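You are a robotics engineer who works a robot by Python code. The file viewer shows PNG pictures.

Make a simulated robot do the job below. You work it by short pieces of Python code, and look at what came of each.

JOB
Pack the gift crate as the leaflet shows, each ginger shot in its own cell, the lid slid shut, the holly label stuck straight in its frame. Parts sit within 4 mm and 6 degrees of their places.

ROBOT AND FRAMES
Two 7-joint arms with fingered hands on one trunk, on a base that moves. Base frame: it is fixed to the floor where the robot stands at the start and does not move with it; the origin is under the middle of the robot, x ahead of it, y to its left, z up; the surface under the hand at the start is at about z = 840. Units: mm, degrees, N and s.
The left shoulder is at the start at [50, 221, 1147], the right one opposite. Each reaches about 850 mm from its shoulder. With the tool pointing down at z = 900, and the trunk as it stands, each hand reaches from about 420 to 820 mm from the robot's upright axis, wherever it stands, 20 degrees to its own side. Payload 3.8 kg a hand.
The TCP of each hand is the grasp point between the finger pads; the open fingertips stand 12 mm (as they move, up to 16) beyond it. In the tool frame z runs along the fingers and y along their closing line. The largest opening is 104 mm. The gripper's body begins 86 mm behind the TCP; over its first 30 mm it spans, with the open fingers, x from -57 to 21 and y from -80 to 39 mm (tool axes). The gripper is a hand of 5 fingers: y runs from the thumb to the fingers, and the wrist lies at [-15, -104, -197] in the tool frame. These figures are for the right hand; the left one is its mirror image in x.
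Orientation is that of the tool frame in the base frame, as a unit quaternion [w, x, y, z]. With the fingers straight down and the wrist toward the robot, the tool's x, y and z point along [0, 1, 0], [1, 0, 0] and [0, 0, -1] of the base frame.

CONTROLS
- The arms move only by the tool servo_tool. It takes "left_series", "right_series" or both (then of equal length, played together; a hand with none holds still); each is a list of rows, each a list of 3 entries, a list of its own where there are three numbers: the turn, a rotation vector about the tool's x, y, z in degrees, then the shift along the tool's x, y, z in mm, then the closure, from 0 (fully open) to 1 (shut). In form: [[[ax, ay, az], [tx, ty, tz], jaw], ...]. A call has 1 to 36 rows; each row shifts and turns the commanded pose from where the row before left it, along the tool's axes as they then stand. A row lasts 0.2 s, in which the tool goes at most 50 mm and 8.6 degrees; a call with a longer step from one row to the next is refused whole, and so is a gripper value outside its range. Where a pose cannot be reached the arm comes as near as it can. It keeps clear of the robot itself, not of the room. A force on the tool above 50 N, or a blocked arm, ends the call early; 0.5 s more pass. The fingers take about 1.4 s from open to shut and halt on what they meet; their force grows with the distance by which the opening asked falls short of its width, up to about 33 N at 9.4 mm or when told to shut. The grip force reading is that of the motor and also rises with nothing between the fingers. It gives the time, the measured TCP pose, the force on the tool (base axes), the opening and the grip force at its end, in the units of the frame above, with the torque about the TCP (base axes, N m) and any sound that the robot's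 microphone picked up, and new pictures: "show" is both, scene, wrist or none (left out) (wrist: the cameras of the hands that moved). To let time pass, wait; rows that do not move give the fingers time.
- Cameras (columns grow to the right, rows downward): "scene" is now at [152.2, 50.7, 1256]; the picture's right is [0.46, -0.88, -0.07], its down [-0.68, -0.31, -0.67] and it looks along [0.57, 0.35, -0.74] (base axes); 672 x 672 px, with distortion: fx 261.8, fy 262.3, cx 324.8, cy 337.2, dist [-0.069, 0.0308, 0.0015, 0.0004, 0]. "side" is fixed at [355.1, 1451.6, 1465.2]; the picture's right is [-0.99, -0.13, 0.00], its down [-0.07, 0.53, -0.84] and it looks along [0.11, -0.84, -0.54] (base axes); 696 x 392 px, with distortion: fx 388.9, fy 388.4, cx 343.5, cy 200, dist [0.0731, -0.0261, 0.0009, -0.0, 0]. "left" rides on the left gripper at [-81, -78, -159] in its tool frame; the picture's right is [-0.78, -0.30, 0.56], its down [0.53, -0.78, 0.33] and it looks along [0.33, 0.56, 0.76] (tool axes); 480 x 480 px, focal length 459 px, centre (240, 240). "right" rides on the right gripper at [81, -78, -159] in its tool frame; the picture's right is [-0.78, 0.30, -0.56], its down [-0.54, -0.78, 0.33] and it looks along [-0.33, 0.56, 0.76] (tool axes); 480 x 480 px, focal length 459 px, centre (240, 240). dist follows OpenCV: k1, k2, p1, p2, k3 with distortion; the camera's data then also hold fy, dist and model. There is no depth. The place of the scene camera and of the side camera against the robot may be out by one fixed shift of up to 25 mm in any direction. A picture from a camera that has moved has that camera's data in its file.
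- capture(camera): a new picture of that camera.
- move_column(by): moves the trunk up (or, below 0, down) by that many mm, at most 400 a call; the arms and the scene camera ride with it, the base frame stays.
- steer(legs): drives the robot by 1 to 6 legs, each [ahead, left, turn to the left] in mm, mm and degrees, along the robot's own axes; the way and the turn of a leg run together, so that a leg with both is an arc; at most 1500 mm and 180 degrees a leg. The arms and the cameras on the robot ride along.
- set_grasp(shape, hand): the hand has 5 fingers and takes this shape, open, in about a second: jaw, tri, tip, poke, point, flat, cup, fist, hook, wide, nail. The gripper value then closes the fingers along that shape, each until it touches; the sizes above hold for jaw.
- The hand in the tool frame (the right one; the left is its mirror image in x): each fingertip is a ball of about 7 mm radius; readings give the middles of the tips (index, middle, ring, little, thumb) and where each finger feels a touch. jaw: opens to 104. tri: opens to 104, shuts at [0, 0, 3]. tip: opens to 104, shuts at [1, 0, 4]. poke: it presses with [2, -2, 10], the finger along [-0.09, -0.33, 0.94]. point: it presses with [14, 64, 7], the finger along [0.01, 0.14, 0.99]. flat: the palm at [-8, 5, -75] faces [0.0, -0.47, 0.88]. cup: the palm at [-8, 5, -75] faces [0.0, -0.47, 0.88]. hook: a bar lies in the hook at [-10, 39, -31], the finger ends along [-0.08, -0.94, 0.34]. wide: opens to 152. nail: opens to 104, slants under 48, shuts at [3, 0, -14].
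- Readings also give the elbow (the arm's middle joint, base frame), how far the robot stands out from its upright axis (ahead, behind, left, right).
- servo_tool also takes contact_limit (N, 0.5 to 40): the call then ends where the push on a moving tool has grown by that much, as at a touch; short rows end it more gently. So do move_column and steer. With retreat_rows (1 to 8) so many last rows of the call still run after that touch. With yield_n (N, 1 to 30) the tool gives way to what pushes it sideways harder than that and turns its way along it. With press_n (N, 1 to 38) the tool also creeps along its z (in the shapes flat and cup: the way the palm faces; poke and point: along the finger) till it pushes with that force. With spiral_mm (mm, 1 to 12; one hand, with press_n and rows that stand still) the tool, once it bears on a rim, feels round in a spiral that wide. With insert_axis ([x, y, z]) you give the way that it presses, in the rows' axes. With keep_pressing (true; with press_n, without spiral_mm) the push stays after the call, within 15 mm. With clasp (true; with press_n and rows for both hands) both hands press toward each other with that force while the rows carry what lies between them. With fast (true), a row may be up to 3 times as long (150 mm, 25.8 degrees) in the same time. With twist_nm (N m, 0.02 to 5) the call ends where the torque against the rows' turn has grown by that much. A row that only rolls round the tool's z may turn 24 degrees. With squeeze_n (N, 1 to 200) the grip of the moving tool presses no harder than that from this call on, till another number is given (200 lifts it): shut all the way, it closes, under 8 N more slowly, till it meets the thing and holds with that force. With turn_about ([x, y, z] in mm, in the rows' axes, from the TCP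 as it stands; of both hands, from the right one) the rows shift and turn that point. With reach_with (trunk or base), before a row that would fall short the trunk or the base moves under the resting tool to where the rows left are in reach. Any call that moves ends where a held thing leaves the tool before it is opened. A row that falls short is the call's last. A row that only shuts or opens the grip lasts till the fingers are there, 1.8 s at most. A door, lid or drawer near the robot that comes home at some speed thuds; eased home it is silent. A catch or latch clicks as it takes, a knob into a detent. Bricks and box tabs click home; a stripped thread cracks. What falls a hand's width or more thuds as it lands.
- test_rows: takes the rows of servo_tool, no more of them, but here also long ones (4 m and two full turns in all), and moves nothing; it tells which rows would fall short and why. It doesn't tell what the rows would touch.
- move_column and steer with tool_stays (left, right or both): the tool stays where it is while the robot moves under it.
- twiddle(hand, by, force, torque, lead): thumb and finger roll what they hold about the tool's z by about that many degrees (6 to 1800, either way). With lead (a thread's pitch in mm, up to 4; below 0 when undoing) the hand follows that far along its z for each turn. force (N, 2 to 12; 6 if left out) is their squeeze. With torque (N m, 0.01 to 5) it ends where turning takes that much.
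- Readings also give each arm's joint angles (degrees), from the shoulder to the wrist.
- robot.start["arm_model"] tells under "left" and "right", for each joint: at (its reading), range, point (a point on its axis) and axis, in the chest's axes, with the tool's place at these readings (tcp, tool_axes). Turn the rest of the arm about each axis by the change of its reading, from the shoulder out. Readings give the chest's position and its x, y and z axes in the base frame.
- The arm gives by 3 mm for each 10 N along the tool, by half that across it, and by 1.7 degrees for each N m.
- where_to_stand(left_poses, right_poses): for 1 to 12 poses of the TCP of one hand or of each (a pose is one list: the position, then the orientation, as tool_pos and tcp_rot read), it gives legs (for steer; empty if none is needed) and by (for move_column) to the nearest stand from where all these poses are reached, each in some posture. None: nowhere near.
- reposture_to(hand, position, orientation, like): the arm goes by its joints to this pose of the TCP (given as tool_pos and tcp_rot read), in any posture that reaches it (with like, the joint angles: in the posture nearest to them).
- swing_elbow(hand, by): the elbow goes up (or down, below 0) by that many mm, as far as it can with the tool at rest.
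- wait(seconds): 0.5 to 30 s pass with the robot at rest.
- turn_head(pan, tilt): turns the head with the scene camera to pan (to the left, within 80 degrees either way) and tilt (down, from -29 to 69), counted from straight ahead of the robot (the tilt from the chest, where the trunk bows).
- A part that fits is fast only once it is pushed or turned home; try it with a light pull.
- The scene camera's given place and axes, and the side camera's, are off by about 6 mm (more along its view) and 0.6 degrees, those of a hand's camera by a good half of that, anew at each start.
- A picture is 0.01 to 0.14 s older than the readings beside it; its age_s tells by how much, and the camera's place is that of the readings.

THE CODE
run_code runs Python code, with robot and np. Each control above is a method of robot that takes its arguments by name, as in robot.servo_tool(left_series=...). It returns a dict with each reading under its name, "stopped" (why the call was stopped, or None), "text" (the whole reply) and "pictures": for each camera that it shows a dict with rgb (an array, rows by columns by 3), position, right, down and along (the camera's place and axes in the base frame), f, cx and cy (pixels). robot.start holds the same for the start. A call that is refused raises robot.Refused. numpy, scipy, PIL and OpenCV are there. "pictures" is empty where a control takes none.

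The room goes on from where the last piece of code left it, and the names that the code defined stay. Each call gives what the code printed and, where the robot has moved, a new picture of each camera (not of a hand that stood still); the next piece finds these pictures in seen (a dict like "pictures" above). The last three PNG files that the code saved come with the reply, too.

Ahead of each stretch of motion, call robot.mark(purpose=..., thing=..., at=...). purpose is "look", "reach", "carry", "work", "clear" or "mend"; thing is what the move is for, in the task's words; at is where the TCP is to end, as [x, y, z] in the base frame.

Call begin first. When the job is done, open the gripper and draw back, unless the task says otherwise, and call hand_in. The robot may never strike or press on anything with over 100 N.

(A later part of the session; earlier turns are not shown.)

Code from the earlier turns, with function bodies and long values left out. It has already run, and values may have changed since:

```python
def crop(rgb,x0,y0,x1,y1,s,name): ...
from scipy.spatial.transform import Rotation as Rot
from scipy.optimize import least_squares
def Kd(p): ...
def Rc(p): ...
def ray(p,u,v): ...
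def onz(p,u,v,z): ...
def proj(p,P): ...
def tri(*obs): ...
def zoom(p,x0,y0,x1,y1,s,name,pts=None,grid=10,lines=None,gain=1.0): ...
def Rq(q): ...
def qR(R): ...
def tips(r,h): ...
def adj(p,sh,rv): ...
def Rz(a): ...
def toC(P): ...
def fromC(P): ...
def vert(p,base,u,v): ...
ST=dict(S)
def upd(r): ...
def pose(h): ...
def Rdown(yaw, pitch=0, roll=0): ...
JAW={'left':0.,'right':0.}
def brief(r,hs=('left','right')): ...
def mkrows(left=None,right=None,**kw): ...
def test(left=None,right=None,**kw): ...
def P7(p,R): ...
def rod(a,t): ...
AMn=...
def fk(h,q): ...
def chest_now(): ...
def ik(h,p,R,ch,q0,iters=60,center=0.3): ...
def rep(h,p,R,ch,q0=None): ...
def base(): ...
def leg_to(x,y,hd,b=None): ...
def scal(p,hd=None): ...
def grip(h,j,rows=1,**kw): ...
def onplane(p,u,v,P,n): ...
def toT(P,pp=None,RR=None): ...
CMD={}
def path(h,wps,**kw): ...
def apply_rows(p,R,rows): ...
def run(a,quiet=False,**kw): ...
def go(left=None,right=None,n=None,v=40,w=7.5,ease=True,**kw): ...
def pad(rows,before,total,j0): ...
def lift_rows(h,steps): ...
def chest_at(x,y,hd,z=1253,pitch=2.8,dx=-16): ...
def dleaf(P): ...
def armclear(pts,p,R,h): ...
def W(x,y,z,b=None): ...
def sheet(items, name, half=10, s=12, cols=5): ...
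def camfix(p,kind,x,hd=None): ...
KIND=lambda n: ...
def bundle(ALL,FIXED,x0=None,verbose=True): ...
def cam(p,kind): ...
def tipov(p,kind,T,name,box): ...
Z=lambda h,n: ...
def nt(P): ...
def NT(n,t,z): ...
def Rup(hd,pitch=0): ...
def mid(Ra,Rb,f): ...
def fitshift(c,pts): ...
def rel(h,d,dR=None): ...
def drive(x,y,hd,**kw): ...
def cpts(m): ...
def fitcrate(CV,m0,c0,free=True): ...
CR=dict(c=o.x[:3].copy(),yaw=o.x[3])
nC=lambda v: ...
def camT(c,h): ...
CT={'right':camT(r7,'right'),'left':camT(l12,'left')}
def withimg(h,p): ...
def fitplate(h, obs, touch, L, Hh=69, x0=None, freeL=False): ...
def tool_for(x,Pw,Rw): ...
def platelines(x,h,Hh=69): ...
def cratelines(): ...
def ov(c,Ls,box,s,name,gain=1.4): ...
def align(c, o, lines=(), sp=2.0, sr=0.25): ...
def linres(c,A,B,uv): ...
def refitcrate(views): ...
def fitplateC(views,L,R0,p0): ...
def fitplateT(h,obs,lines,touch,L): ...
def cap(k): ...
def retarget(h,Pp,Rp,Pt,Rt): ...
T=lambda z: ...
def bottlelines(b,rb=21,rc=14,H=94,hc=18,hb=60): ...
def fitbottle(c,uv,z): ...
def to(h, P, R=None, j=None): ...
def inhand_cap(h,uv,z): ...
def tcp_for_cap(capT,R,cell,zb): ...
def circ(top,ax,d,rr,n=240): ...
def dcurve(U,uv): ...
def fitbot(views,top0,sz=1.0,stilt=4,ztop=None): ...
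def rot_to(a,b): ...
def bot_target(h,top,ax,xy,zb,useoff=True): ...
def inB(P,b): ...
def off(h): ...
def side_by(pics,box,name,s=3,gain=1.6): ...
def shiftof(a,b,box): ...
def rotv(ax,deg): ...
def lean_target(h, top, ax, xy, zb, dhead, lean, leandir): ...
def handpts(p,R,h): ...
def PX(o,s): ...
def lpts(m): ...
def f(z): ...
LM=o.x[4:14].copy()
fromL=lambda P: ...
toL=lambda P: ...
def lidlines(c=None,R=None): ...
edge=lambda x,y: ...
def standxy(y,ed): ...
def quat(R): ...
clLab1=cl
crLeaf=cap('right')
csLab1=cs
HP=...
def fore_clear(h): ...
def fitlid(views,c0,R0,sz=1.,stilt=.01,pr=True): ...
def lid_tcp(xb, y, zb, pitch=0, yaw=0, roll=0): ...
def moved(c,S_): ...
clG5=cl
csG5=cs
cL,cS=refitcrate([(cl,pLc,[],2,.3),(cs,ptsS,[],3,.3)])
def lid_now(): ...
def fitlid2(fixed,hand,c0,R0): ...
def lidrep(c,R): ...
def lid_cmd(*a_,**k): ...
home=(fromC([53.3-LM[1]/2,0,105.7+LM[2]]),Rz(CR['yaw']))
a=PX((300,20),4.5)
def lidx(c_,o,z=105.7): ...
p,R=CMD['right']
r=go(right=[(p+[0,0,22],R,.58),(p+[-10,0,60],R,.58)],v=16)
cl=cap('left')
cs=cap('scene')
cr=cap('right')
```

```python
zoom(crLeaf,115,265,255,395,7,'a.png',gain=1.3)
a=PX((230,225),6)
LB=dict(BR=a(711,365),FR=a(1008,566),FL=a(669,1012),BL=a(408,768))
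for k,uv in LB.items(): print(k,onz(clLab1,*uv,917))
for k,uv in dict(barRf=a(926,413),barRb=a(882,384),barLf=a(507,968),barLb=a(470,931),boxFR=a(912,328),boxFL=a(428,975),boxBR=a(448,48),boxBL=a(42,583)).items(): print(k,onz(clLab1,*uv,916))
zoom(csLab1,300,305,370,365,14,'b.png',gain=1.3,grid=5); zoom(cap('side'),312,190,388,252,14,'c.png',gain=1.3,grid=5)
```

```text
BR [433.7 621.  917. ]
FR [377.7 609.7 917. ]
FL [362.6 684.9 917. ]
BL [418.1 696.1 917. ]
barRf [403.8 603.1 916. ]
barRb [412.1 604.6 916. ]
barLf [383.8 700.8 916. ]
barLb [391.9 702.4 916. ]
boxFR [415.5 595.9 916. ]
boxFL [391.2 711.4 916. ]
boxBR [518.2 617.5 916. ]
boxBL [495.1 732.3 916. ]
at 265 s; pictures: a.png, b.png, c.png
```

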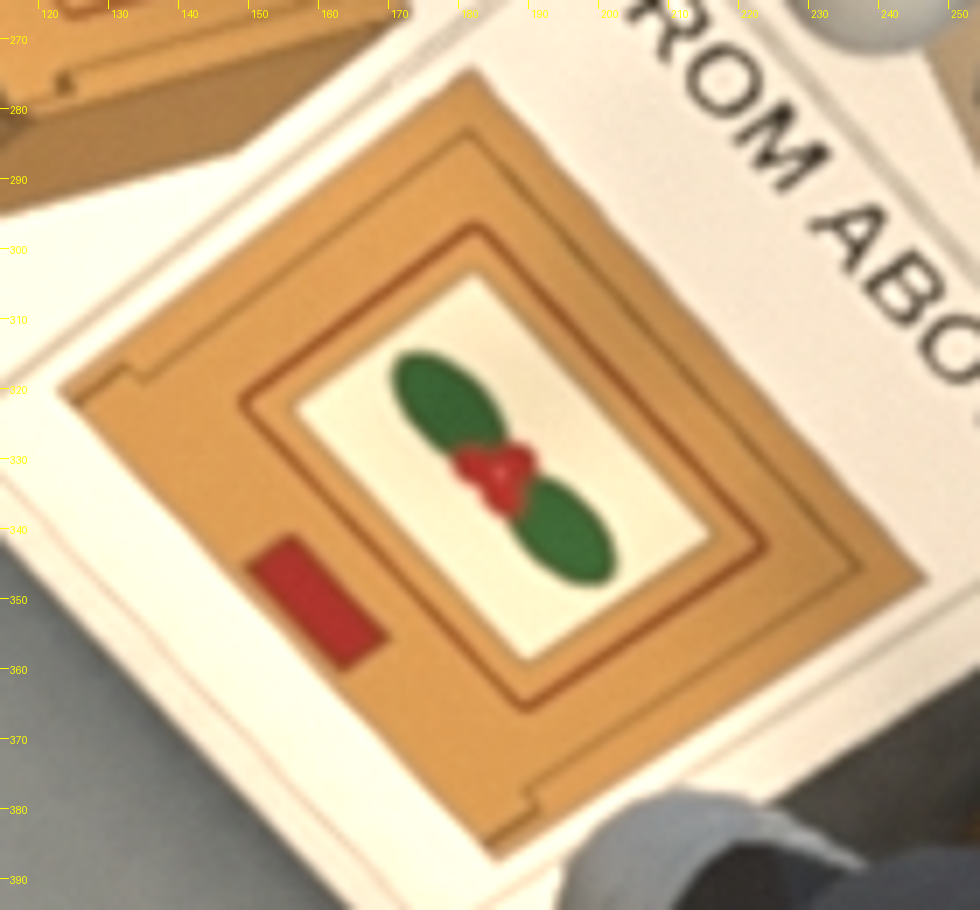

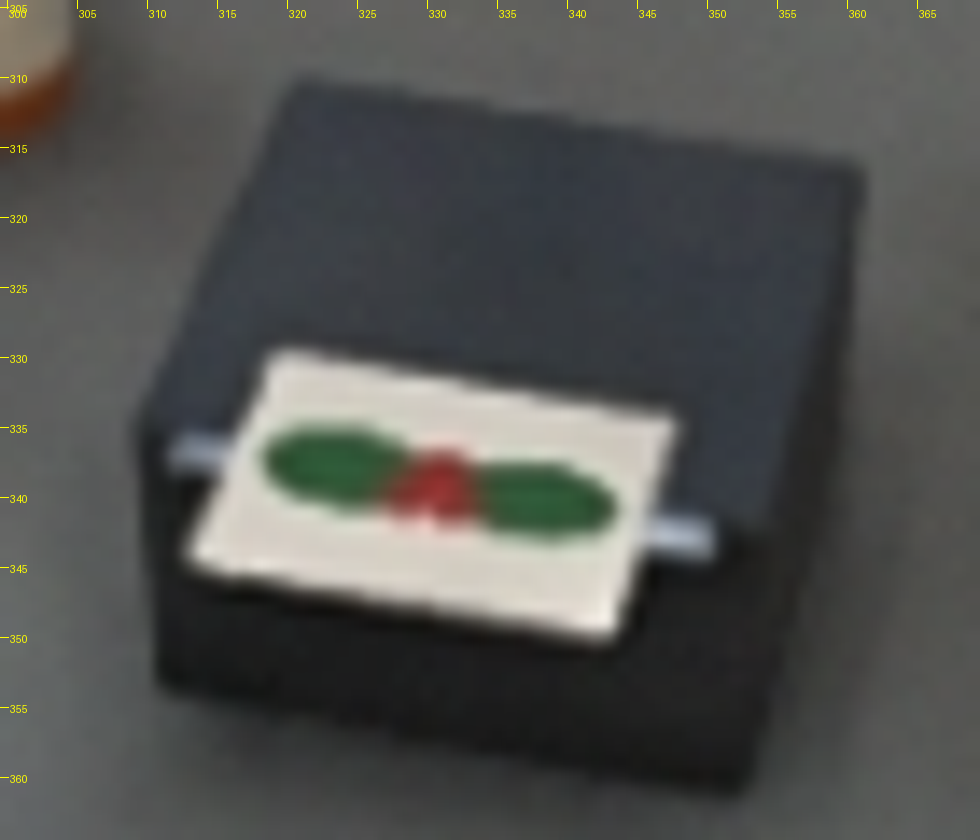

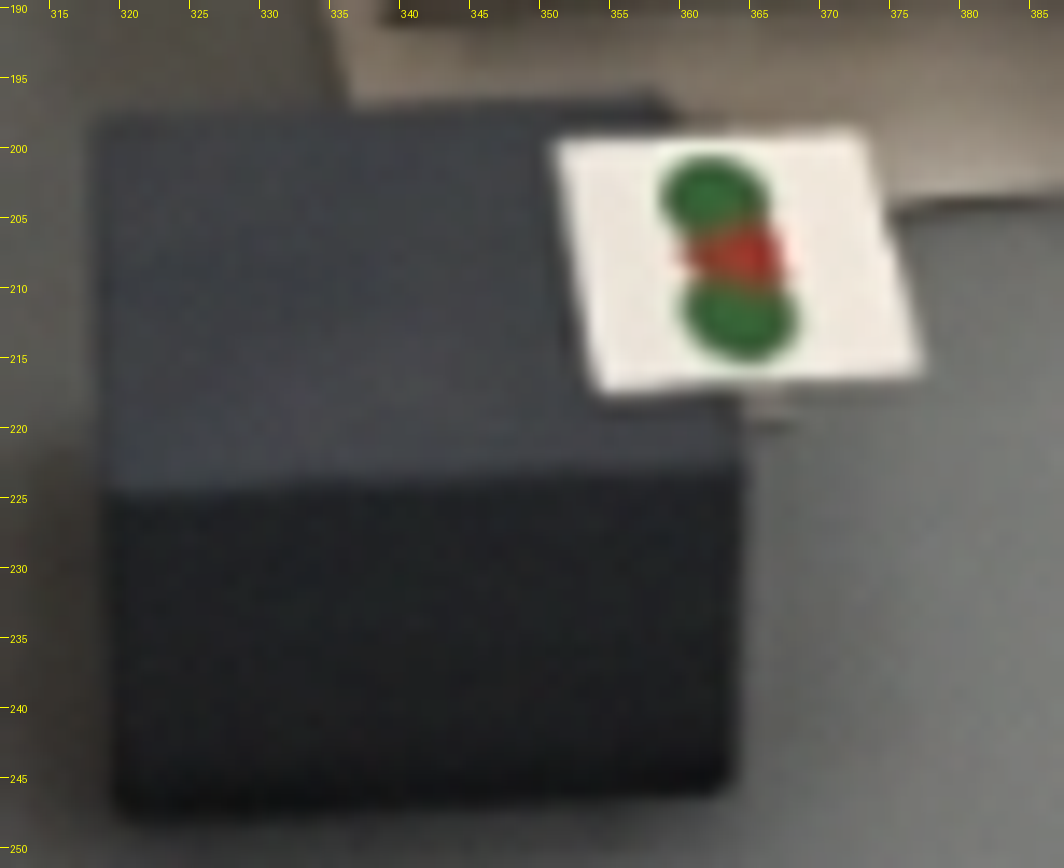

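```python
LAB=dict(c=np.array([398.0,652.9,917.]),yaw=11.4); LW,LD=76.,56.5
fromB=lambda P:LAB['c']+np.array(P,float)@Rz(LAB['yaw']).T
toB=lambda P:(np.array(P)-LAB['c'])@Rz(LAB['yaw'])
RP=Rup(39,5); PPk=fromB([-17,-20,0])-RP@np.array([0,-0.5,3.5])
BT=(RP.T@(LAB['c']-PPk),RP.T@Rz(LAB['yaw']))
FC=np.array([53.3-LM[1]/2+LM[3],0,105.7+LM[2]]); print('frame centre',FC)
def lab_tcp(tilt,dx=0,dy=0,dz=0,yaw=0,roll=0):
    Rl=Rz(CR['yaw']+yaw)@Rot.from_euler('y',tilt,degrees=True).as_matrix()@Rot.from_euler('x',roll,degrees=True).as_matrix()
    c=fromC(FC+[LD/2+dx,dy,dz])-Rl@np.array([LD/2,0,0]); Rt=Rl@BT[1].T
    return c-Rt@BT[0],Rt
rng=np.random.default_rng(0)
def sols(h,P,R,ch,n=25):
    out=[]; lo,hi=AMn[h]['rng'].T
    for i in range(n):
        q,e,mg,pts=ik(h,P,R,ch,lo+(hi-lo)*(.15+.7*rng.random(7)),iters=80)
        if e<1 and not any(np.abs(q-o[0]).max()<40 for o in out): out.append((q,mg,pts[3]))
    return sorted(out,key=lambda o:-o[1])
for S_ in ((-120,380,30),(-130,450,15),(-130,520,0),(-100,250,30),(-100,300,50),(-200,400,20)):
    print(S_,round(edge(*S_[:2])))
    for q,mg,el in sols('right',PPk,RP,chest_at(*S_,z=1253))[:3]: print('   ',round(mg),q.round(),el.round())
Pl,Rl=lab_tcp(45); print('lay',Pl,Rl.round(2).tolist())
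for S_ in ((-61,-91,2),(-60,0,15),(-60,100,0),(-60,-100,30)):
    print(S_)
    for q,mg,el in sols('right',Pl,Rl,chest_at(*S_,z=1253))[:3]: print('   ',round(mg),q.round(),el.round())
```

```text
frame centre [  5.5   0.  111.1]
(-120, 380, 30) 277
    43 [  59.   31.  -87.  101.   11.  -63. -102.] [ 266.  201. 1105.]
    1 [  77.   29. -108.  101. -163.   60.   94.] [ 292.  227. 1171.]
(-130, 450, 15) 275
    45 [  63.   27.  -92.   99.   15.  -55. -109.] [ 206.  201. 1113.]
    1 [  2. -22. -17.  99. -12. -57. 167.] [-56. 362. 983.]
    1 [  70.   26. -101.   99. -163.   53.   78.] [ 220.  209. 1141.]
(-130, 520, 0) 263
    45 [  68.   22.  -99.   97.   21.  -45. -115.] [ 148.  215. 1131.]
    5 [  4. -18. -23.  97.  -1. -60. 159.] [-74. 402. 978.]
    4 [  60.   23.  -89.   97. -160.   48.   55.] [ 129.  213. 1098.]
(-100, 250, 30) 279
    28 [  63.    5.  -88.   72.   14.  -61. -104.] [ 250.  200. 1105.]
    15 [  82.    1. -114.   72. -149.   54.   95.] [ 269.  230. 1186.]
    5 [ 25. -18. -31.  72. 155.  57.  31.] [  89.  224. 1008.]
(-100, 300, 50) 271
    40 [  41.   37.  -65.  104.    3.  -74. -104.] [ 308.  203. 1062.]
    9 [  6.  -6. -14. 104. 155.  64.  25.] [ 83. 235. 964.]
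    4 [  81.   38. -112.  104. -160.   68.  106.] [ 359.  260. 1189.]
(-200, 400, 20) 352
    45 [  66.   22.  -90.   82.   22.  -48. -114.] [ 162.  210. 1124.]
    9 [  74.   21. -101.   82. -155.   45.   75.] [ 175.  218. 1155.]
    0 [ 18. -23.  -8.  82. -12. -54. 170.] [ -48.  345. 1002.]
lay [481.6 -33.  986.3] [[0.49, -0.74, 0.47], [-0.81, -0.18, 0.56], [-0.33, -0.65, -0.69]]
(-61, -91, 2)
    42 [ 86.  19. -89.  74. -81.  73.  24.] [ 256. -370. 1217.]
    17 [  79.   19.  -79.   74.   90.  -78. -155.] [ 252. -368. 1188.]
(-60, 0, 15)
    41 [ 79.  55. -81.  98. -84.  74.  25.] [ 259. -373. 1209.]
    18 [  71.   54.  -71.   98.   92.  -78. -154.] [ 256. -371. 1187.]
    8 [-55. 139.  36.  98. -46.  47.  11.] [ 268. -326. 1355.]
(-60, 100, 0)
    38 [ 84.  44. -87.  85. -78.  77.   8.] [ 192. -303. 1217.]
    1 [  74.   43.  -73.   85.   94.  -84. -171.] [ 188. -299. 1184.]
    0 [-63. 147.  43.  85. -41.  55.  -6.] [ 205. -264. 1338.]
(-60, -100, 30)
    39 [ 74.  62. -77. 105. -89.  72.  40.] [ 328. -414. 1206.]
    32 [  66.   61.  -67.  105.   88.  -75. -140.] [ 325. -413. 1186.]
    14 [-49. 133.  31. 105. -53.  42.  28.] [ 330. -364. 1362.]
at 265 s; pictures: none, as the robot has not moved
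```

```python
b=base(); p,R=CMD['right']
Pcar=W(470,-70,1135); Rcar=Rup(b[2]+24,20)
print(np.degrees(Rot.from_matrix(Rcar@R.T).magnitude()))
wp=[((p+Pcar)/2+[-10,-15,25],mid(R,Rcar,.45),.35),(Pcar,Rcar,.66)]
rows=path('right',wp,v=30,w=8); PP=apply_rows(p,R,rows); q=np.array(ST['right_joint angles']); ch=chest_now()
pl,Rl=pose('left'); XL=handpts(pl,Rl,'left')[[0,2,3,4,5,6]]
for P_,R_ in PP[1::2]:
    q,e,mg,pts=ik('right',P_,R_,ch,q,center=.05); X=np.r_[P_+HP@R_.T,pts[5:6]]
    print(P_,round(e),round(mg),q.round(),'leaf',round(dleaf(X).min()),'left',round(np.linalg.norm(X[:,None]-XL[None],axis=2).min()),'low',round(X[:,2].min()))
print(robot.test_rows(right_series=rows)['text'][:300])
print('carafe',onz(csLab1,289,409,845),onz(csLab1,279,361,1014))
```

```text
123.9013119284046
[ 415.2  -41.5 1047.1] 0 45 [ 68.  28. -61.  95.  85. -70. -45.] leaf 148 left 183 low 1034
[ 410.8  -60.8 1068.5] 0 41 [ 73.  30. -64.  99.  87. -74. -53.] leaf 175 left 196 low 1051
[ 407.   -80.7 1089.4] 0 38 [ 79.  33. -67. 103.  88. -77. -63.] leaf 202 left 197 low 1068
[ 405.2  -98.4 1105.3] 0 36 [ 85.  36. -71. 107.  89. -79. -73.] leaf 225 left 205 low 1079
[ 405.2 -112.9 1115.9] 0 32 [ 90.  39. -76. 112.  87. -79. -85.] leaf 244 left 218 low 1086
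[ 405.7 -125.6 1124.7] 0 27 [ 94.  42. -79. 117.  84. -79. -96.] leaf 260 left 238 low 1092
[ 406.9 -135.4 1130.9] 0 22 [  97.   46.  -82.  122.   80.  -78. -106.] leaf 273 left 255 low 1098
[ 408.8 -141.9 1134.1] 0 18 [  99.   49.  -85.  126.   75.  -76. -116.] leaf 281 left 275 low 1101
[ 411.1 -145.7 1135. ] 0 16 [  99.   51.  -87.  128.   71.  -74. -124.] leaf 286 left 294 low 1103
every row is in reach
right fingertips at the last pose, as now bent (base frame): [[410.0, -156.0, 1106.0], [402.0, -140.0, 1106.0], [356.0, -144.0, 1160.0], [345.0, -136.0, 1163.0], [423.0, -139.0, 1162.0]]
carafe [216.5 671.6 845. ] [ 214.7  668.  1014. ]
at 265 s; pictures: scene, side
```

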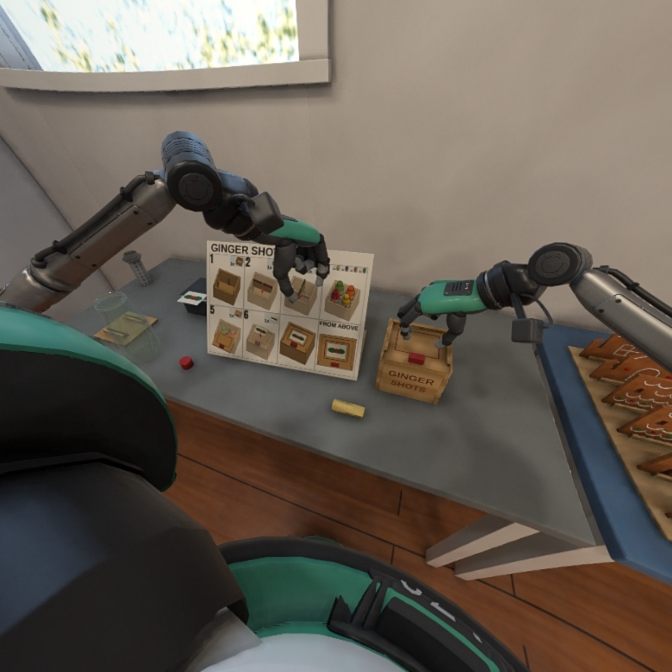

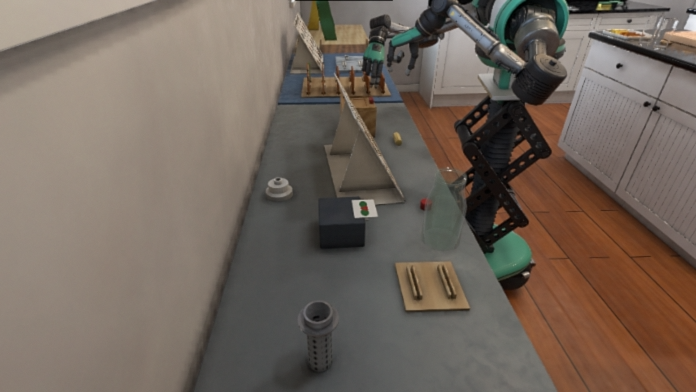

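```python
cd=cap('side'); cs=cap('scene')
def caraf(x,y): 
    return [circ(np.array([x,y,z]),np.array([0,0,-1.]),0,r_,30) for z,r_ in ((842,48),(940,48),(1014,36))]
ov(csLab1,caraf(195,650),(245,335,325,440),9,'a.png',gain=1.5); ov(cd,caraf(195,650),(410,155,485,260),9,'b.png',gain=1.5); ov(cs,caraf(195,650),(80,280,175,375),9,'c.png',gain=1.5)
```

```text
at 265 s; pictures: a.png, b.png, c.png
```

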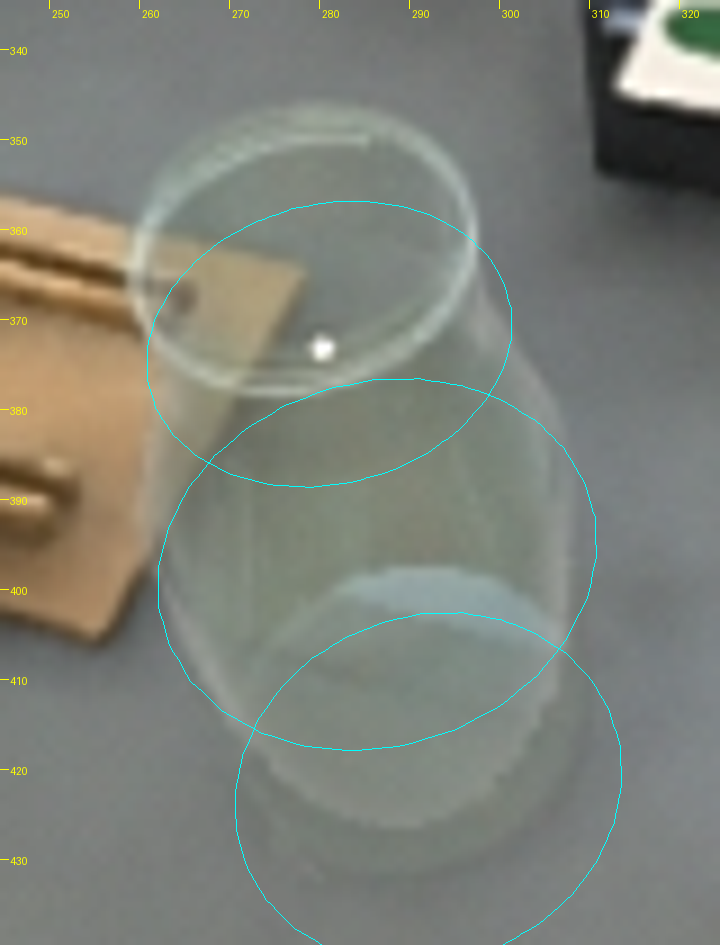

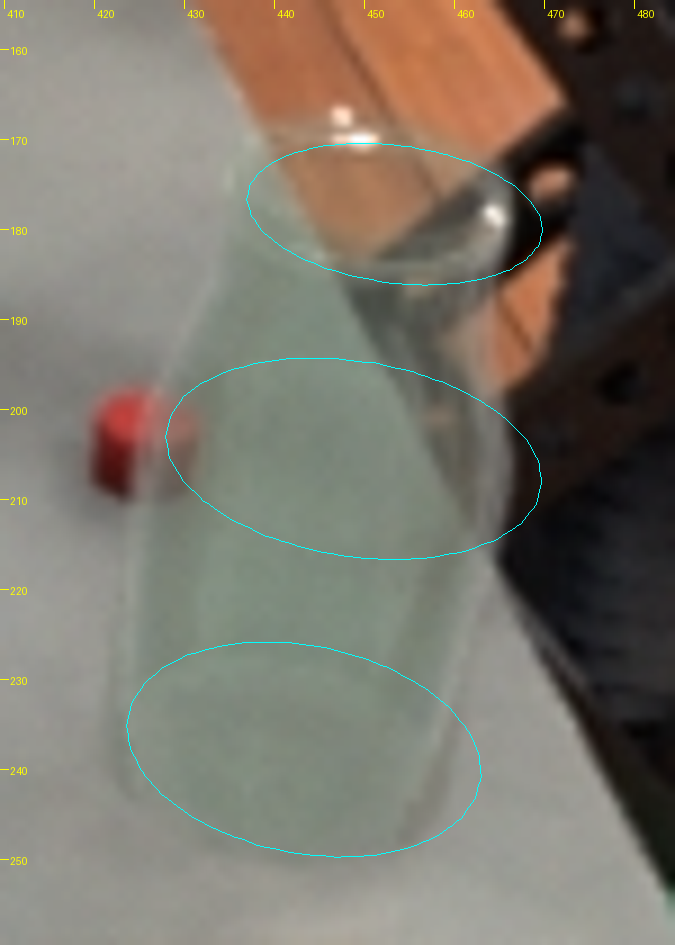

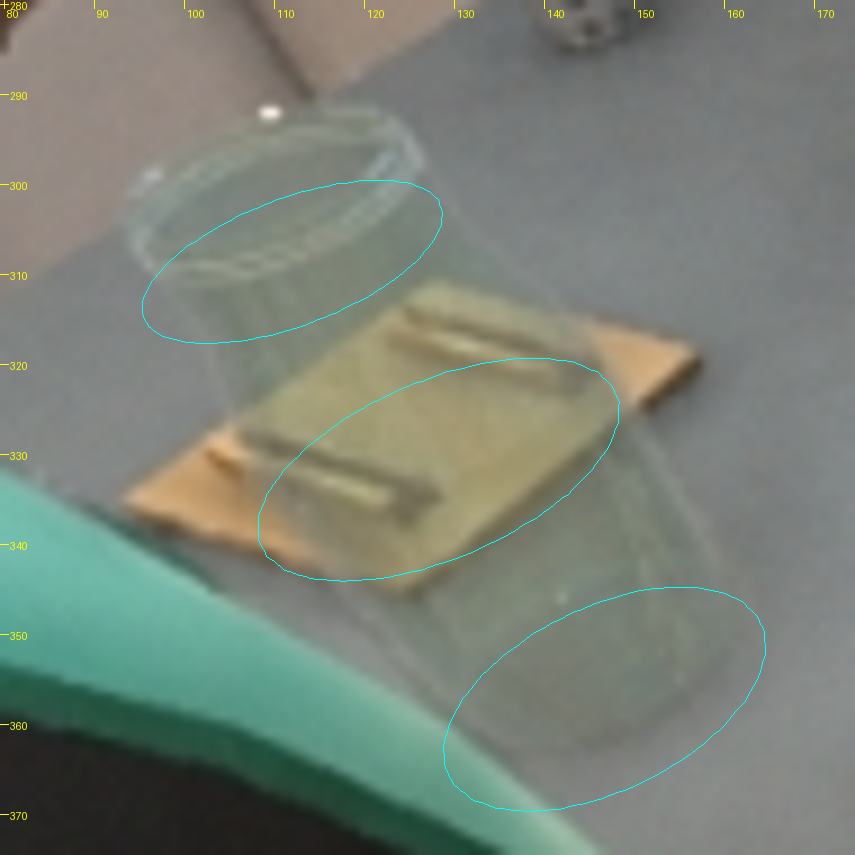

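```python
X,e=tri((csLab1,278.3,362),(cd,450,175.5),(cs,110,301)); print(X,e); CARAFE=X
s0=robot.start['pictures']['side']
side_by([s0,cd],(400,150,490,260),'a.png',s=6,gain=1.5)
def hand_clear(P_,R_):
    S_=[((6,20,4),8),((-11,20,4),8),((-28,20,0),8),((-43,22,-15),8),((10,42,-30),10),((-45,42,-45),10),((13,32,-75),12),((-45,28,-80),13),((0,-23,3),8),((8,-45,-50),15),((-15,0,-90),36),((-15,-35,-125),38),((-15,-70,-160),40),((-15,-104,-197),45),((88,-86,-166),26),((40,-70,-160),12),((5,-45,-95),22)]
    X=P_+np.array([s[0] for s in S_])@R_.T; rr=np.array([s[1] for s in S_])
    dc=np.hypot(np.maximum(np.hypot(*(X[:,:2]-CARAFE[:2]).T)-47,0),np.maximum(X[:,2]-CARAFE[2],0))-rr
    return dict(carafe=round(dc.min()),leaf=round((dleaf(X)-rr).min()),low=round((X[:,2]-rr).min()))
for hd in (33,36,39,42):
    R_=Rup(hd,5); P_=fromB([-17,-20,0])-R_@np.array([0,-0.5,3.5]); print(hd,hand_clear(P_,R_),hand_clear(P_-32*R_[:,2],R_))
```

```text
[ 203.8  660.6 1026.2] [0.6, 1.0, 1.4]
33 {'carafe': 25, 'leaf': 51, 'low': 868} {'carafe': 22, 'leaf': 43, 'low': 870}
36 {'carafe': 32, 'leaf': 46, 'low': 868} {'carafe': 27, 'leaf': 37, 'low': 870}
39 {'carafe': 38, 'leaf': 41, 'low': 868} {'carafe': 33, 'leaf': 32, 'low': 870}
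42 {'carafe': 43, 'leaf': 36, 'low': 868} {'carafe': 39, 'leaf': 27, 'low': 870}
at 265 s; pictures: a.png
```

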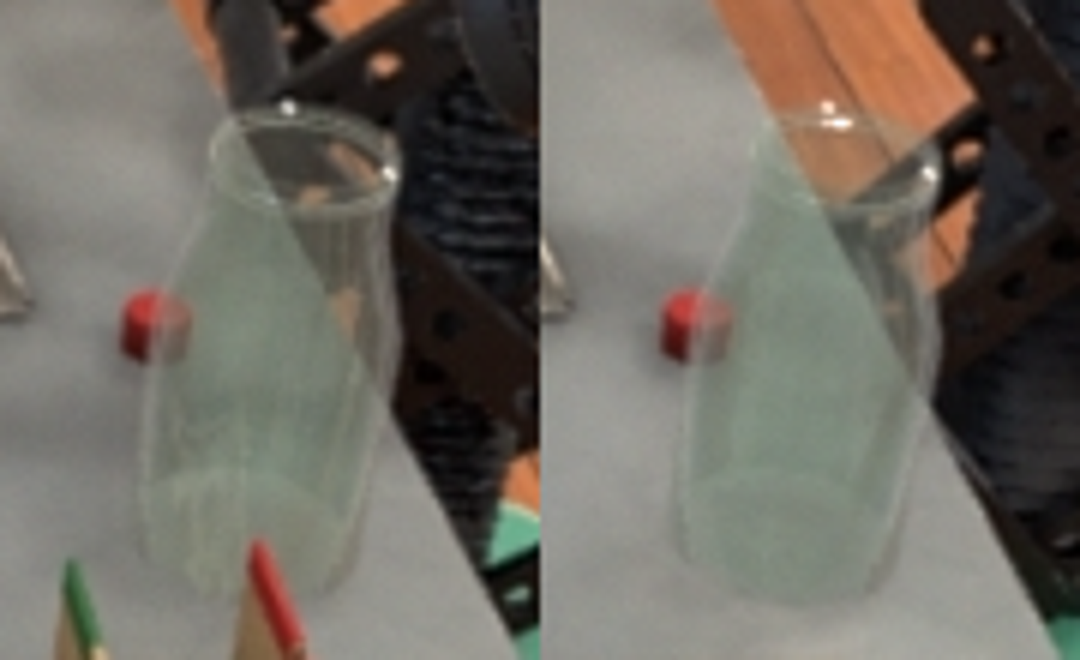

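```python
RP=Rup(37,5); PPk=fromB([-17,-20,0])-RP@np.array([0,-0.5,3.5]); BT=(RP.T@(LAB['c']-PPk),RP.T@Rz(LAB['yaw']))
robot.mark(purpose='reach',thing='holly label',at=PPk.tolist())
r=upd(robot.set_grasp(shape='jaw',hand='right')); JAW['right']=0.
r=go(right=wp,v=30,w=8)
if r['stopped'] is None:
    r=drive(-130,440,15)
cl=cap('left'); cs=cap('scene'); cr=cap('right'); print(edge(*base()[:2]),ST['right_fingertips'])
```

```text
t 269.6 stopped None base [-61.0, -91.3, 1.9] chest [-77.3, -92.1, 1253.1]
right [412.8, -144.6, 1135.5] yaw -153.7 z [0.846, 0.407, -0.343] F [0.5, -0.7, -0.3] w 36.8 g 0.2 q [82.0, 48.0, -69.9, 127.7, 65.3, -84.3, -127.5] el [186.9, -504.5, 1219.6]
   right joints allow a turn about the tool's z of [300.0, -130.0]
t 273.1 stopped None base [-129.6, 447.2, 14.8] chest [-143.8, 443.9, 1253.4]
left [194.9, 792.4, 1128.0] yaw -5.7 z [0.087, -0.007, -0.996] F [0.5, 0.9, -0.4] w 40.9 g 0.1 q [13.1, 72.2, 8.4, 136.0, 73.5, -77.6, 23.9] el [-190.2, 946.5, 1171.7]
right [344.8, 502.4, 1134.8] yaw -140.6 z [0.735, 0.582, -0.348] F [0.8, 0.1, 0.5] w 36.8 g 0.1 q [82.1, 48.0, -69.8, 127.6, 65.4, -84.4, -127.4] el [209.8, 100.7, 1224.0]
274.66643253646765 [[5.6, 24.3, 4.8], [-10.4, 25.1, 3.8], [-27.6, 24.9, 0.2], [-43.5, 26.9, -11.8], [-0.1, -26.4, 2.5]]
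at 273 s; pictures: scene, right, left, side
```

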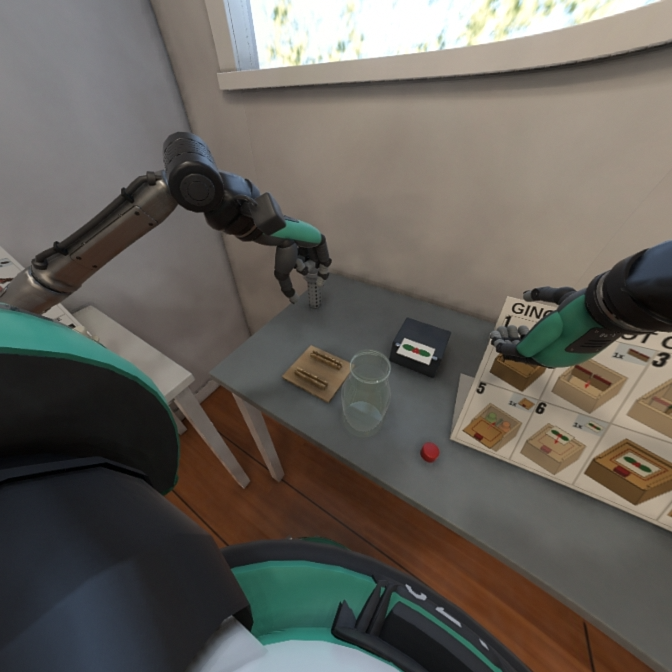

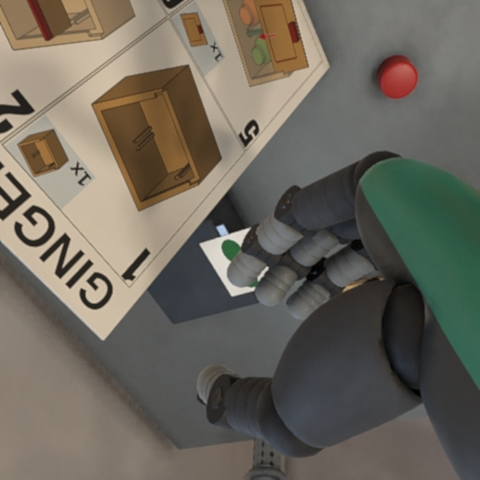

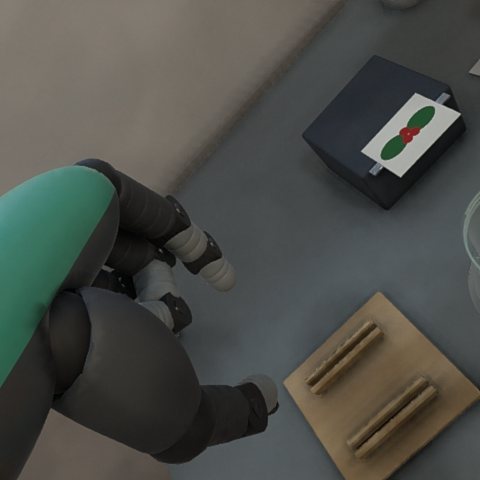

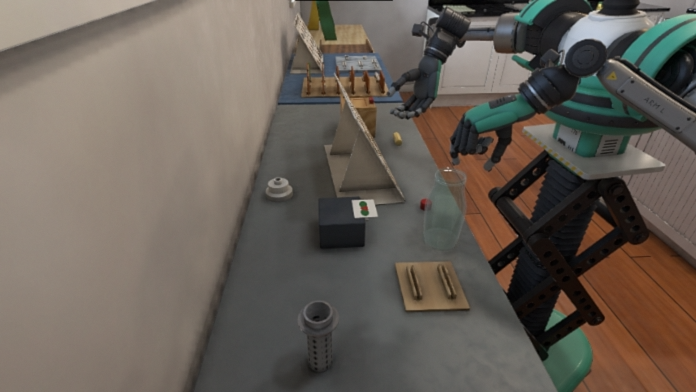

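```python
p,R=pose('right'); Ppre=PPk-32*RP[:,2]
wp=[(Ppre+[2,-12,105],mid(R,RP,.6),.68),(Ppre,RP,.7)]
rows=path('right',wp,v=26); PP=apply_rows(p,R,rows); q=np.array(ST['right_joint angles']); ch=chest_now()
for P_,R_ in PP:
    q,e,mg,pts=ik('right',P_,R_,ch,q,center=.05); print(P_,round(e),round(mg),hand_clear(P_,R_),armclear(pts,P_,R_,'right'))
t=robot.test_rows(right_series=rows)['text']; print(t[:100])
if t.startswith('every') and min(min(hand_clear(*x)['carafe'],hand_clear(*x)['leaf']) for x in PP)>20:
    r=run({'right_series':rows})
    cl=cap('left'); cs=cap('scene'); cr=cap('right'); cd=cap('side')
    def lablines(c=None,R=None):
        c=LAB['c'] if c is None else c; R=Rz(LAB['yaw']) if R is None else R
        return [c+np.array([(-LD/2,-LW/2,0),(LD/2,-LW/2,0),(LD/2,LW/2,0),(-LD/2,LW/2,0),(-LD/2,-LW/2,0)])@R.T]
    ov(cr,lablines(),(60,180,380,480),3.5,'a.png',gain=1.3); ov(cl,lablines(),(340,40,480,220),6,'b.png',gain=1.5); ov(cd,lablines(),(335,130,470,250),8,'c.png'); print(toB(tips(ST,'right')))
```

```text
[ 347.8  519.7 1123. ] 0 18 {'carafe': 122, 'leaf': 66, 'low': 1083} (295, 196, 237)
[ 351.   539.3 1107.5] 0 20 {'carafe': 100, 'leaf': 52, 'low': 1067} (280, 181, 221)
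[ 354.3  559.5 1088.5] 0 22 {'carafe': 77, 'leaf': 45, 'low': 1047} (263, 165, 203)
[ 357.   577.7 1066.3] 0 25 {'carafe': 60, 'leaf': 47, 'low': 1023} (246, 150, 185)
[ 358.7  591.3 1041.7] 0 27 {'carafe': 45, 'leaf': 44, 'low': 997} (232, 138, 170)
[ 359.   598.4 1015.9] 0 29 {'carafe': 39, 'leaf': 45, 'low': 970} (219, 126, 156)
[358.9 603.1 989.2] 0 31 {'carafe': 35, 'leaf': 44, 'low': 942} (206, 115, 143)
[358.6 606.4 963.2] 0 33 {'carafe': 32, 'leaf': 38, 'low': 915} (194, 106, 130)
[357.9 608.1 939.6] 0 36 {'carafe': 30, 'leaf': 36, 'low': 891} (183, 97, 119)
[357.  608.6 919.6] 0 38 {'carafe': 29, 'leaf': 35, 'low': 870} (174, 90, 110)
every row is in reach
right fingertips at the last pose, as now bent (base frame): [[361.0, 604.0, 8
t 275.7 stopped None base [-129.5, 446.7, 14.8] chest [-144.8, 442.6, 1253.7]
right [355.7, 605.5, 918.5] yaw -146.2 z [0.792, 0.604, -0.088] F [0.2, 0.1, -0.2] w 32.5 g 0.1 q [59.5, 29.4, -91.4, 106.3, 11.3, -60.1, -106.7] el [194.8, 181.4, 1101.1]
   right joints allow a turn about the tool's z of [320.0, -140.0]
[[-46.3 -42.3 -22.7]
 [-54.5 -27.7 -21.5]
 [-64.5 -14.5 -21.1]
 [-83.1  -5.8 -23.3]
 [-46.8 -35.4  25.2]]
at 276 s; pictures: scene, right, side, a.png, b.png, c.png
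```

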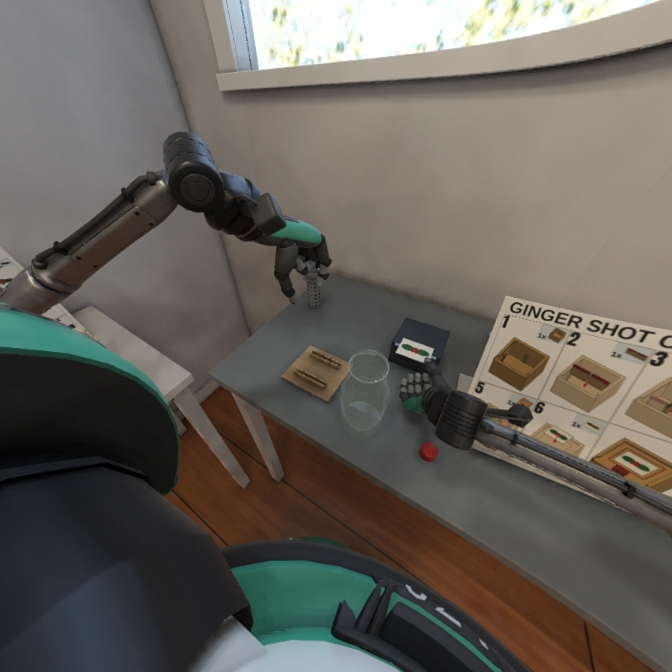

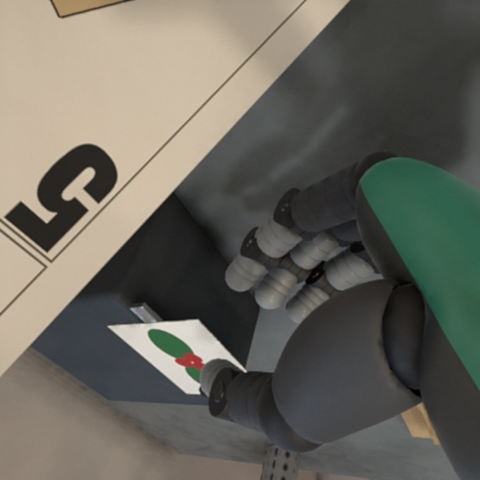

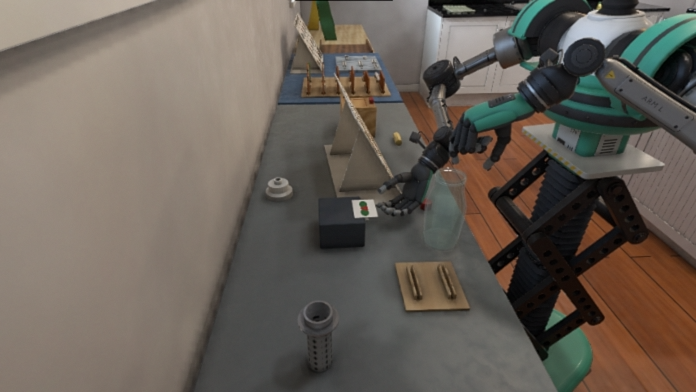

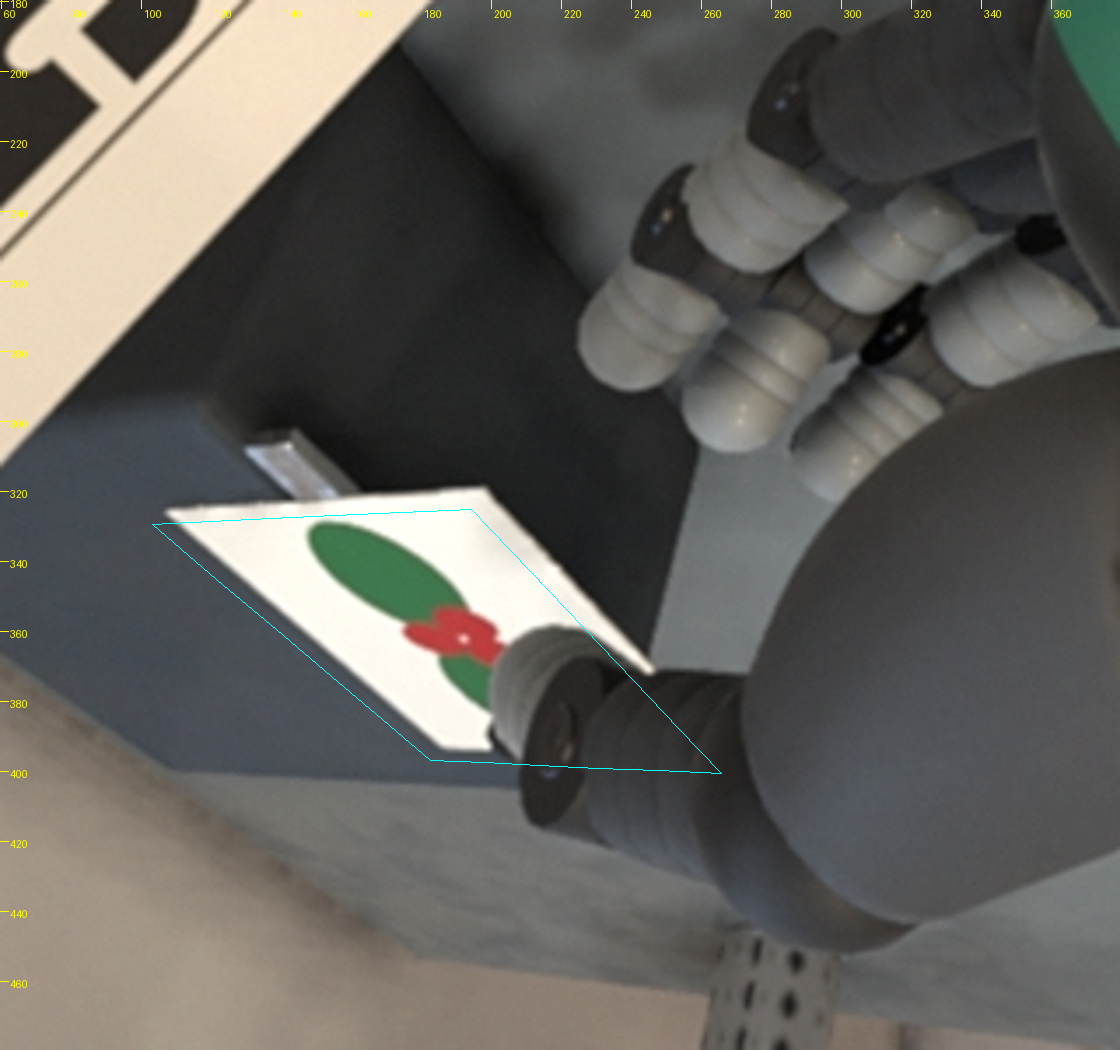

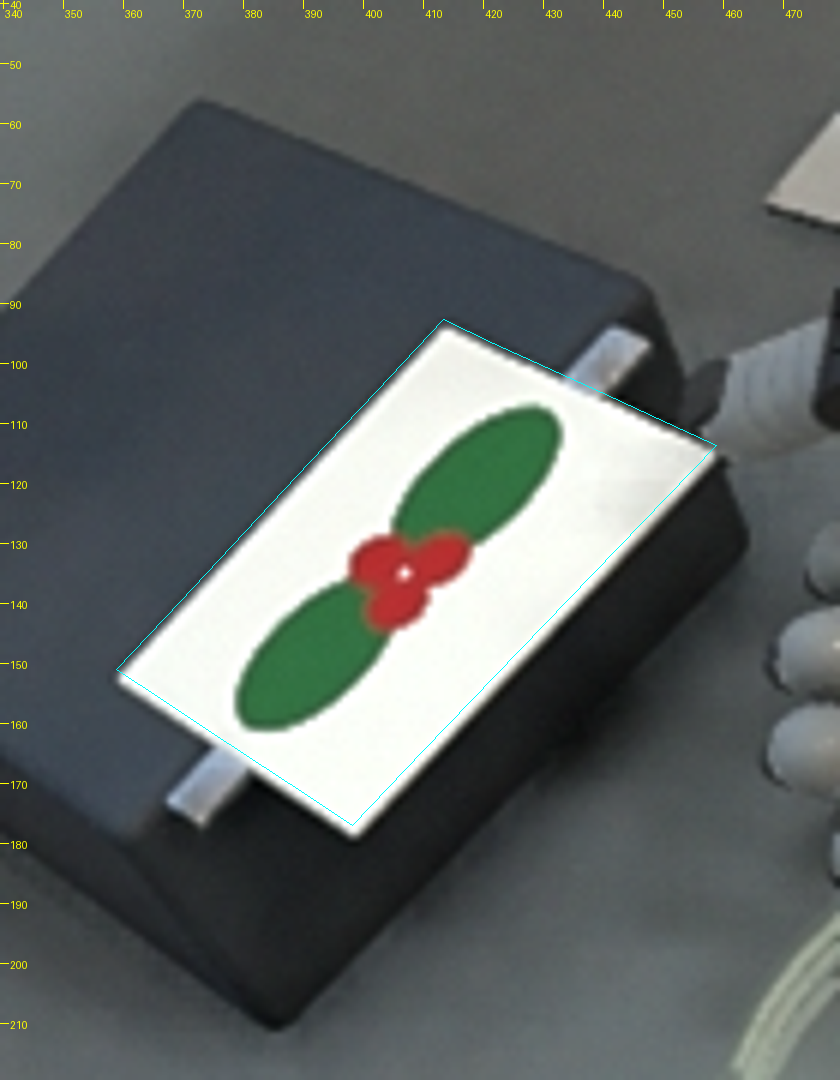

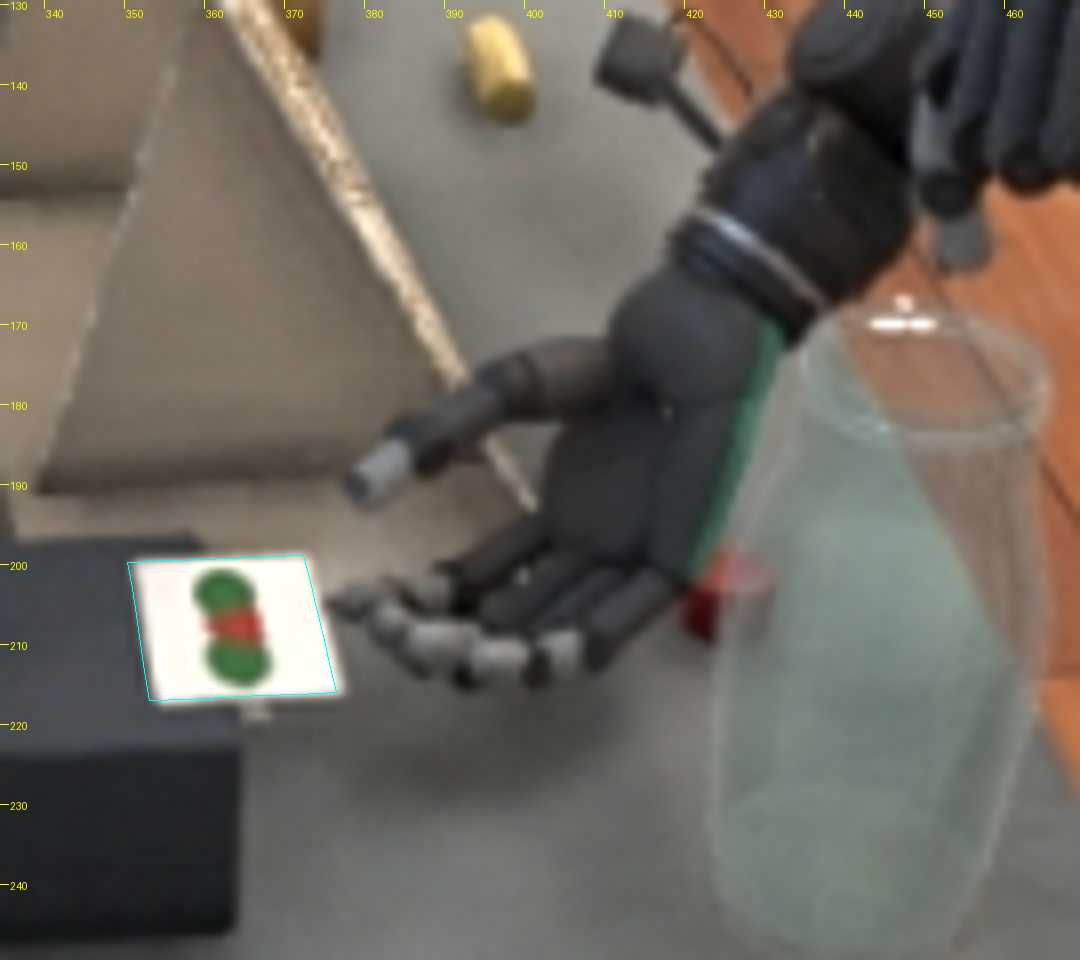

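```python
def bpts(): return dict(FR=(-LD/2,-LW/2,0),BR=(LD/2,-LW/2,0),BL=(LD/2,LW/2,0),FL=(-LD/2,LW/2,0),C=(0,0,0))
def fitlab(views,c0,R0,sp=(20,20,20),sr=(.3,.3,10),free=()):
    P=bpts()
    def ps(z): return c0+z[:3],Rot.from_rotvec(np.radians(z[3:6])).as_matrix()@R0
    def f(z):
        c,R=ps(z); e=[]; Wp=lambda k:c+R@np.array(P[k])
        for cc,o,lines,s in views:
            if o: e+=list(((proj(cc,[Wp(k) for k in o])-np.array(list(o.values())))/s).ravel())
            e+=[linres(cc,Wp(a_),Wp(b_),uv)/s for a_,b_,uv in lines]
        return np.r_[e,z[:3]/sp,z[3:6]/sr]
    o=least_squares(f,np.zeros(6),loss='soft_l1'); print('label fit',np.round(o.x,2).tolist(),'res',o.fun[:-6]); return ps(o.x)
a=PX((60,180),3.5); b=PX((340,40),6)
oR=dict(BR=a(163,511),FR=a(487,487),BL=a(442,748),C=a(464,638)); lR=[('FR','FL',a(655,668)),('BL','FL',a(488,750))]
oL=dict(BR=b(444,323),FR=b(718,451),FL=b(355,838),BL=b(115,679),C=b(405,572))
for k in('BR','FR','BL','C'): print(k,tri((cr,*oR[k]),(cl,*oL[k])))
cA,RA=fitlab([(cr,oR,lR,.6)],LAB['c'],Rz(LAB['yaw']))
cB,RB=fitlab([(cr,oR,lR,.6),(cl,oL,[],1.5)],LAB['c'],Rz(LAB['yaw']))
cL2=cl; crP0=cr
for uv,i in ((a(630,340),0),(a(735,403),1),(a(555,685),4)): print(uv,proj(cr,tips(ST,'right')[i]))
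p,R=pose('right'); print('cam in tool',camT(cr,'right')['position'],CT['right']['position'])
```

```text
BR (array([433.3, 621.3, 915.1]), [0.8, 0.8])
FR (array([377.6, 609.9, 914.3]), [1.0, 1.0])
BL (array([417.9, 696.8, 914.7]), [0.7, 0.7])
C (array([396.9, 652.9, 914.7]), [0.8, 0.8])
label fit [-3.12, -3.14, -1.25, -0.02, -0.25, 0.29] res [ 0.1 -1.2  0.1  0.4  0.9  0.1 -0.9  0.2 -0.1  0.1]
label fit [-1.23, -0.08, -2.73, 0.16, -0.61, 0.26] res [ 1.6 -0.1 -0.4  0.7  0.2 -0.1 -1.5 -0.  -0.9  0.4  0.8  1.1  0.9  1.   1.1  0.1  1.2  0.4  0.5  0.6]
(239.5, 276.6428571428571) [[237.7 274.5]]
(269.5, 294.6428571428571) [[266.8 294.3]]
(218.07142857142858, 375.2142857142857) [[216.7 382.2]]
cam in tool [  81.1  -78.2 -157.8] [  82.1  -78.3 -157.1]
at 276 s; pictures: none, as the robot has not moved
```

```python
LAB['c']=np.array([396.4,652.0,915.0]); LAB['yaw']=11.6
PPk=fromB([-17,-20,0])-RP@np.array([0,-0.5,3.5])
p,R=pose('right'); pc,Rc_=CMD['right']; print(pc-p)
r=go(right=[(PPk+(pc-p)*.7,Rc_,.76)],v=9,contact_limit=3)
cl=cap('left'); cr=cap('right'); cd=cap('side')
ov(cr,lablines(),(100,220,340,440),5,'a.png',gain=1.3); ov(cl,lablines(),(340,60,480,200),7,'b.png',gain=1.5); print(toB(tips(ST,'right')))
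```

```text
[1.3 3.1 1.1]
t 277.4 stopped None base [-129.5, 446.7, 14.8] chest [-144.7, 442.7, 1253.7]
right [381.1, 627.9, 917.5] yaw -146.6 z [0.793, 0.602, -0.09] F [-0.3, -1.2, -0.2] w 26.0 g 0.0 q [61.1, 25.0, -90.6, 98.5, 14.2, -57.1, -108.9] el [202.0, 201.6, 1105.8]
   right joints allow a turn about the tool's z of [350.0, -140.0]
[[-15.  -25.  -17. ]
 [-22.8  -9.5 -17.8]
 [-34.3   4.5 -17.2]
 [-50.3  11.9 -18. ]
 [-15.6 -18.3  22.7]]
at 277 s; pictures: scene, right, side, a.png, b.png
```

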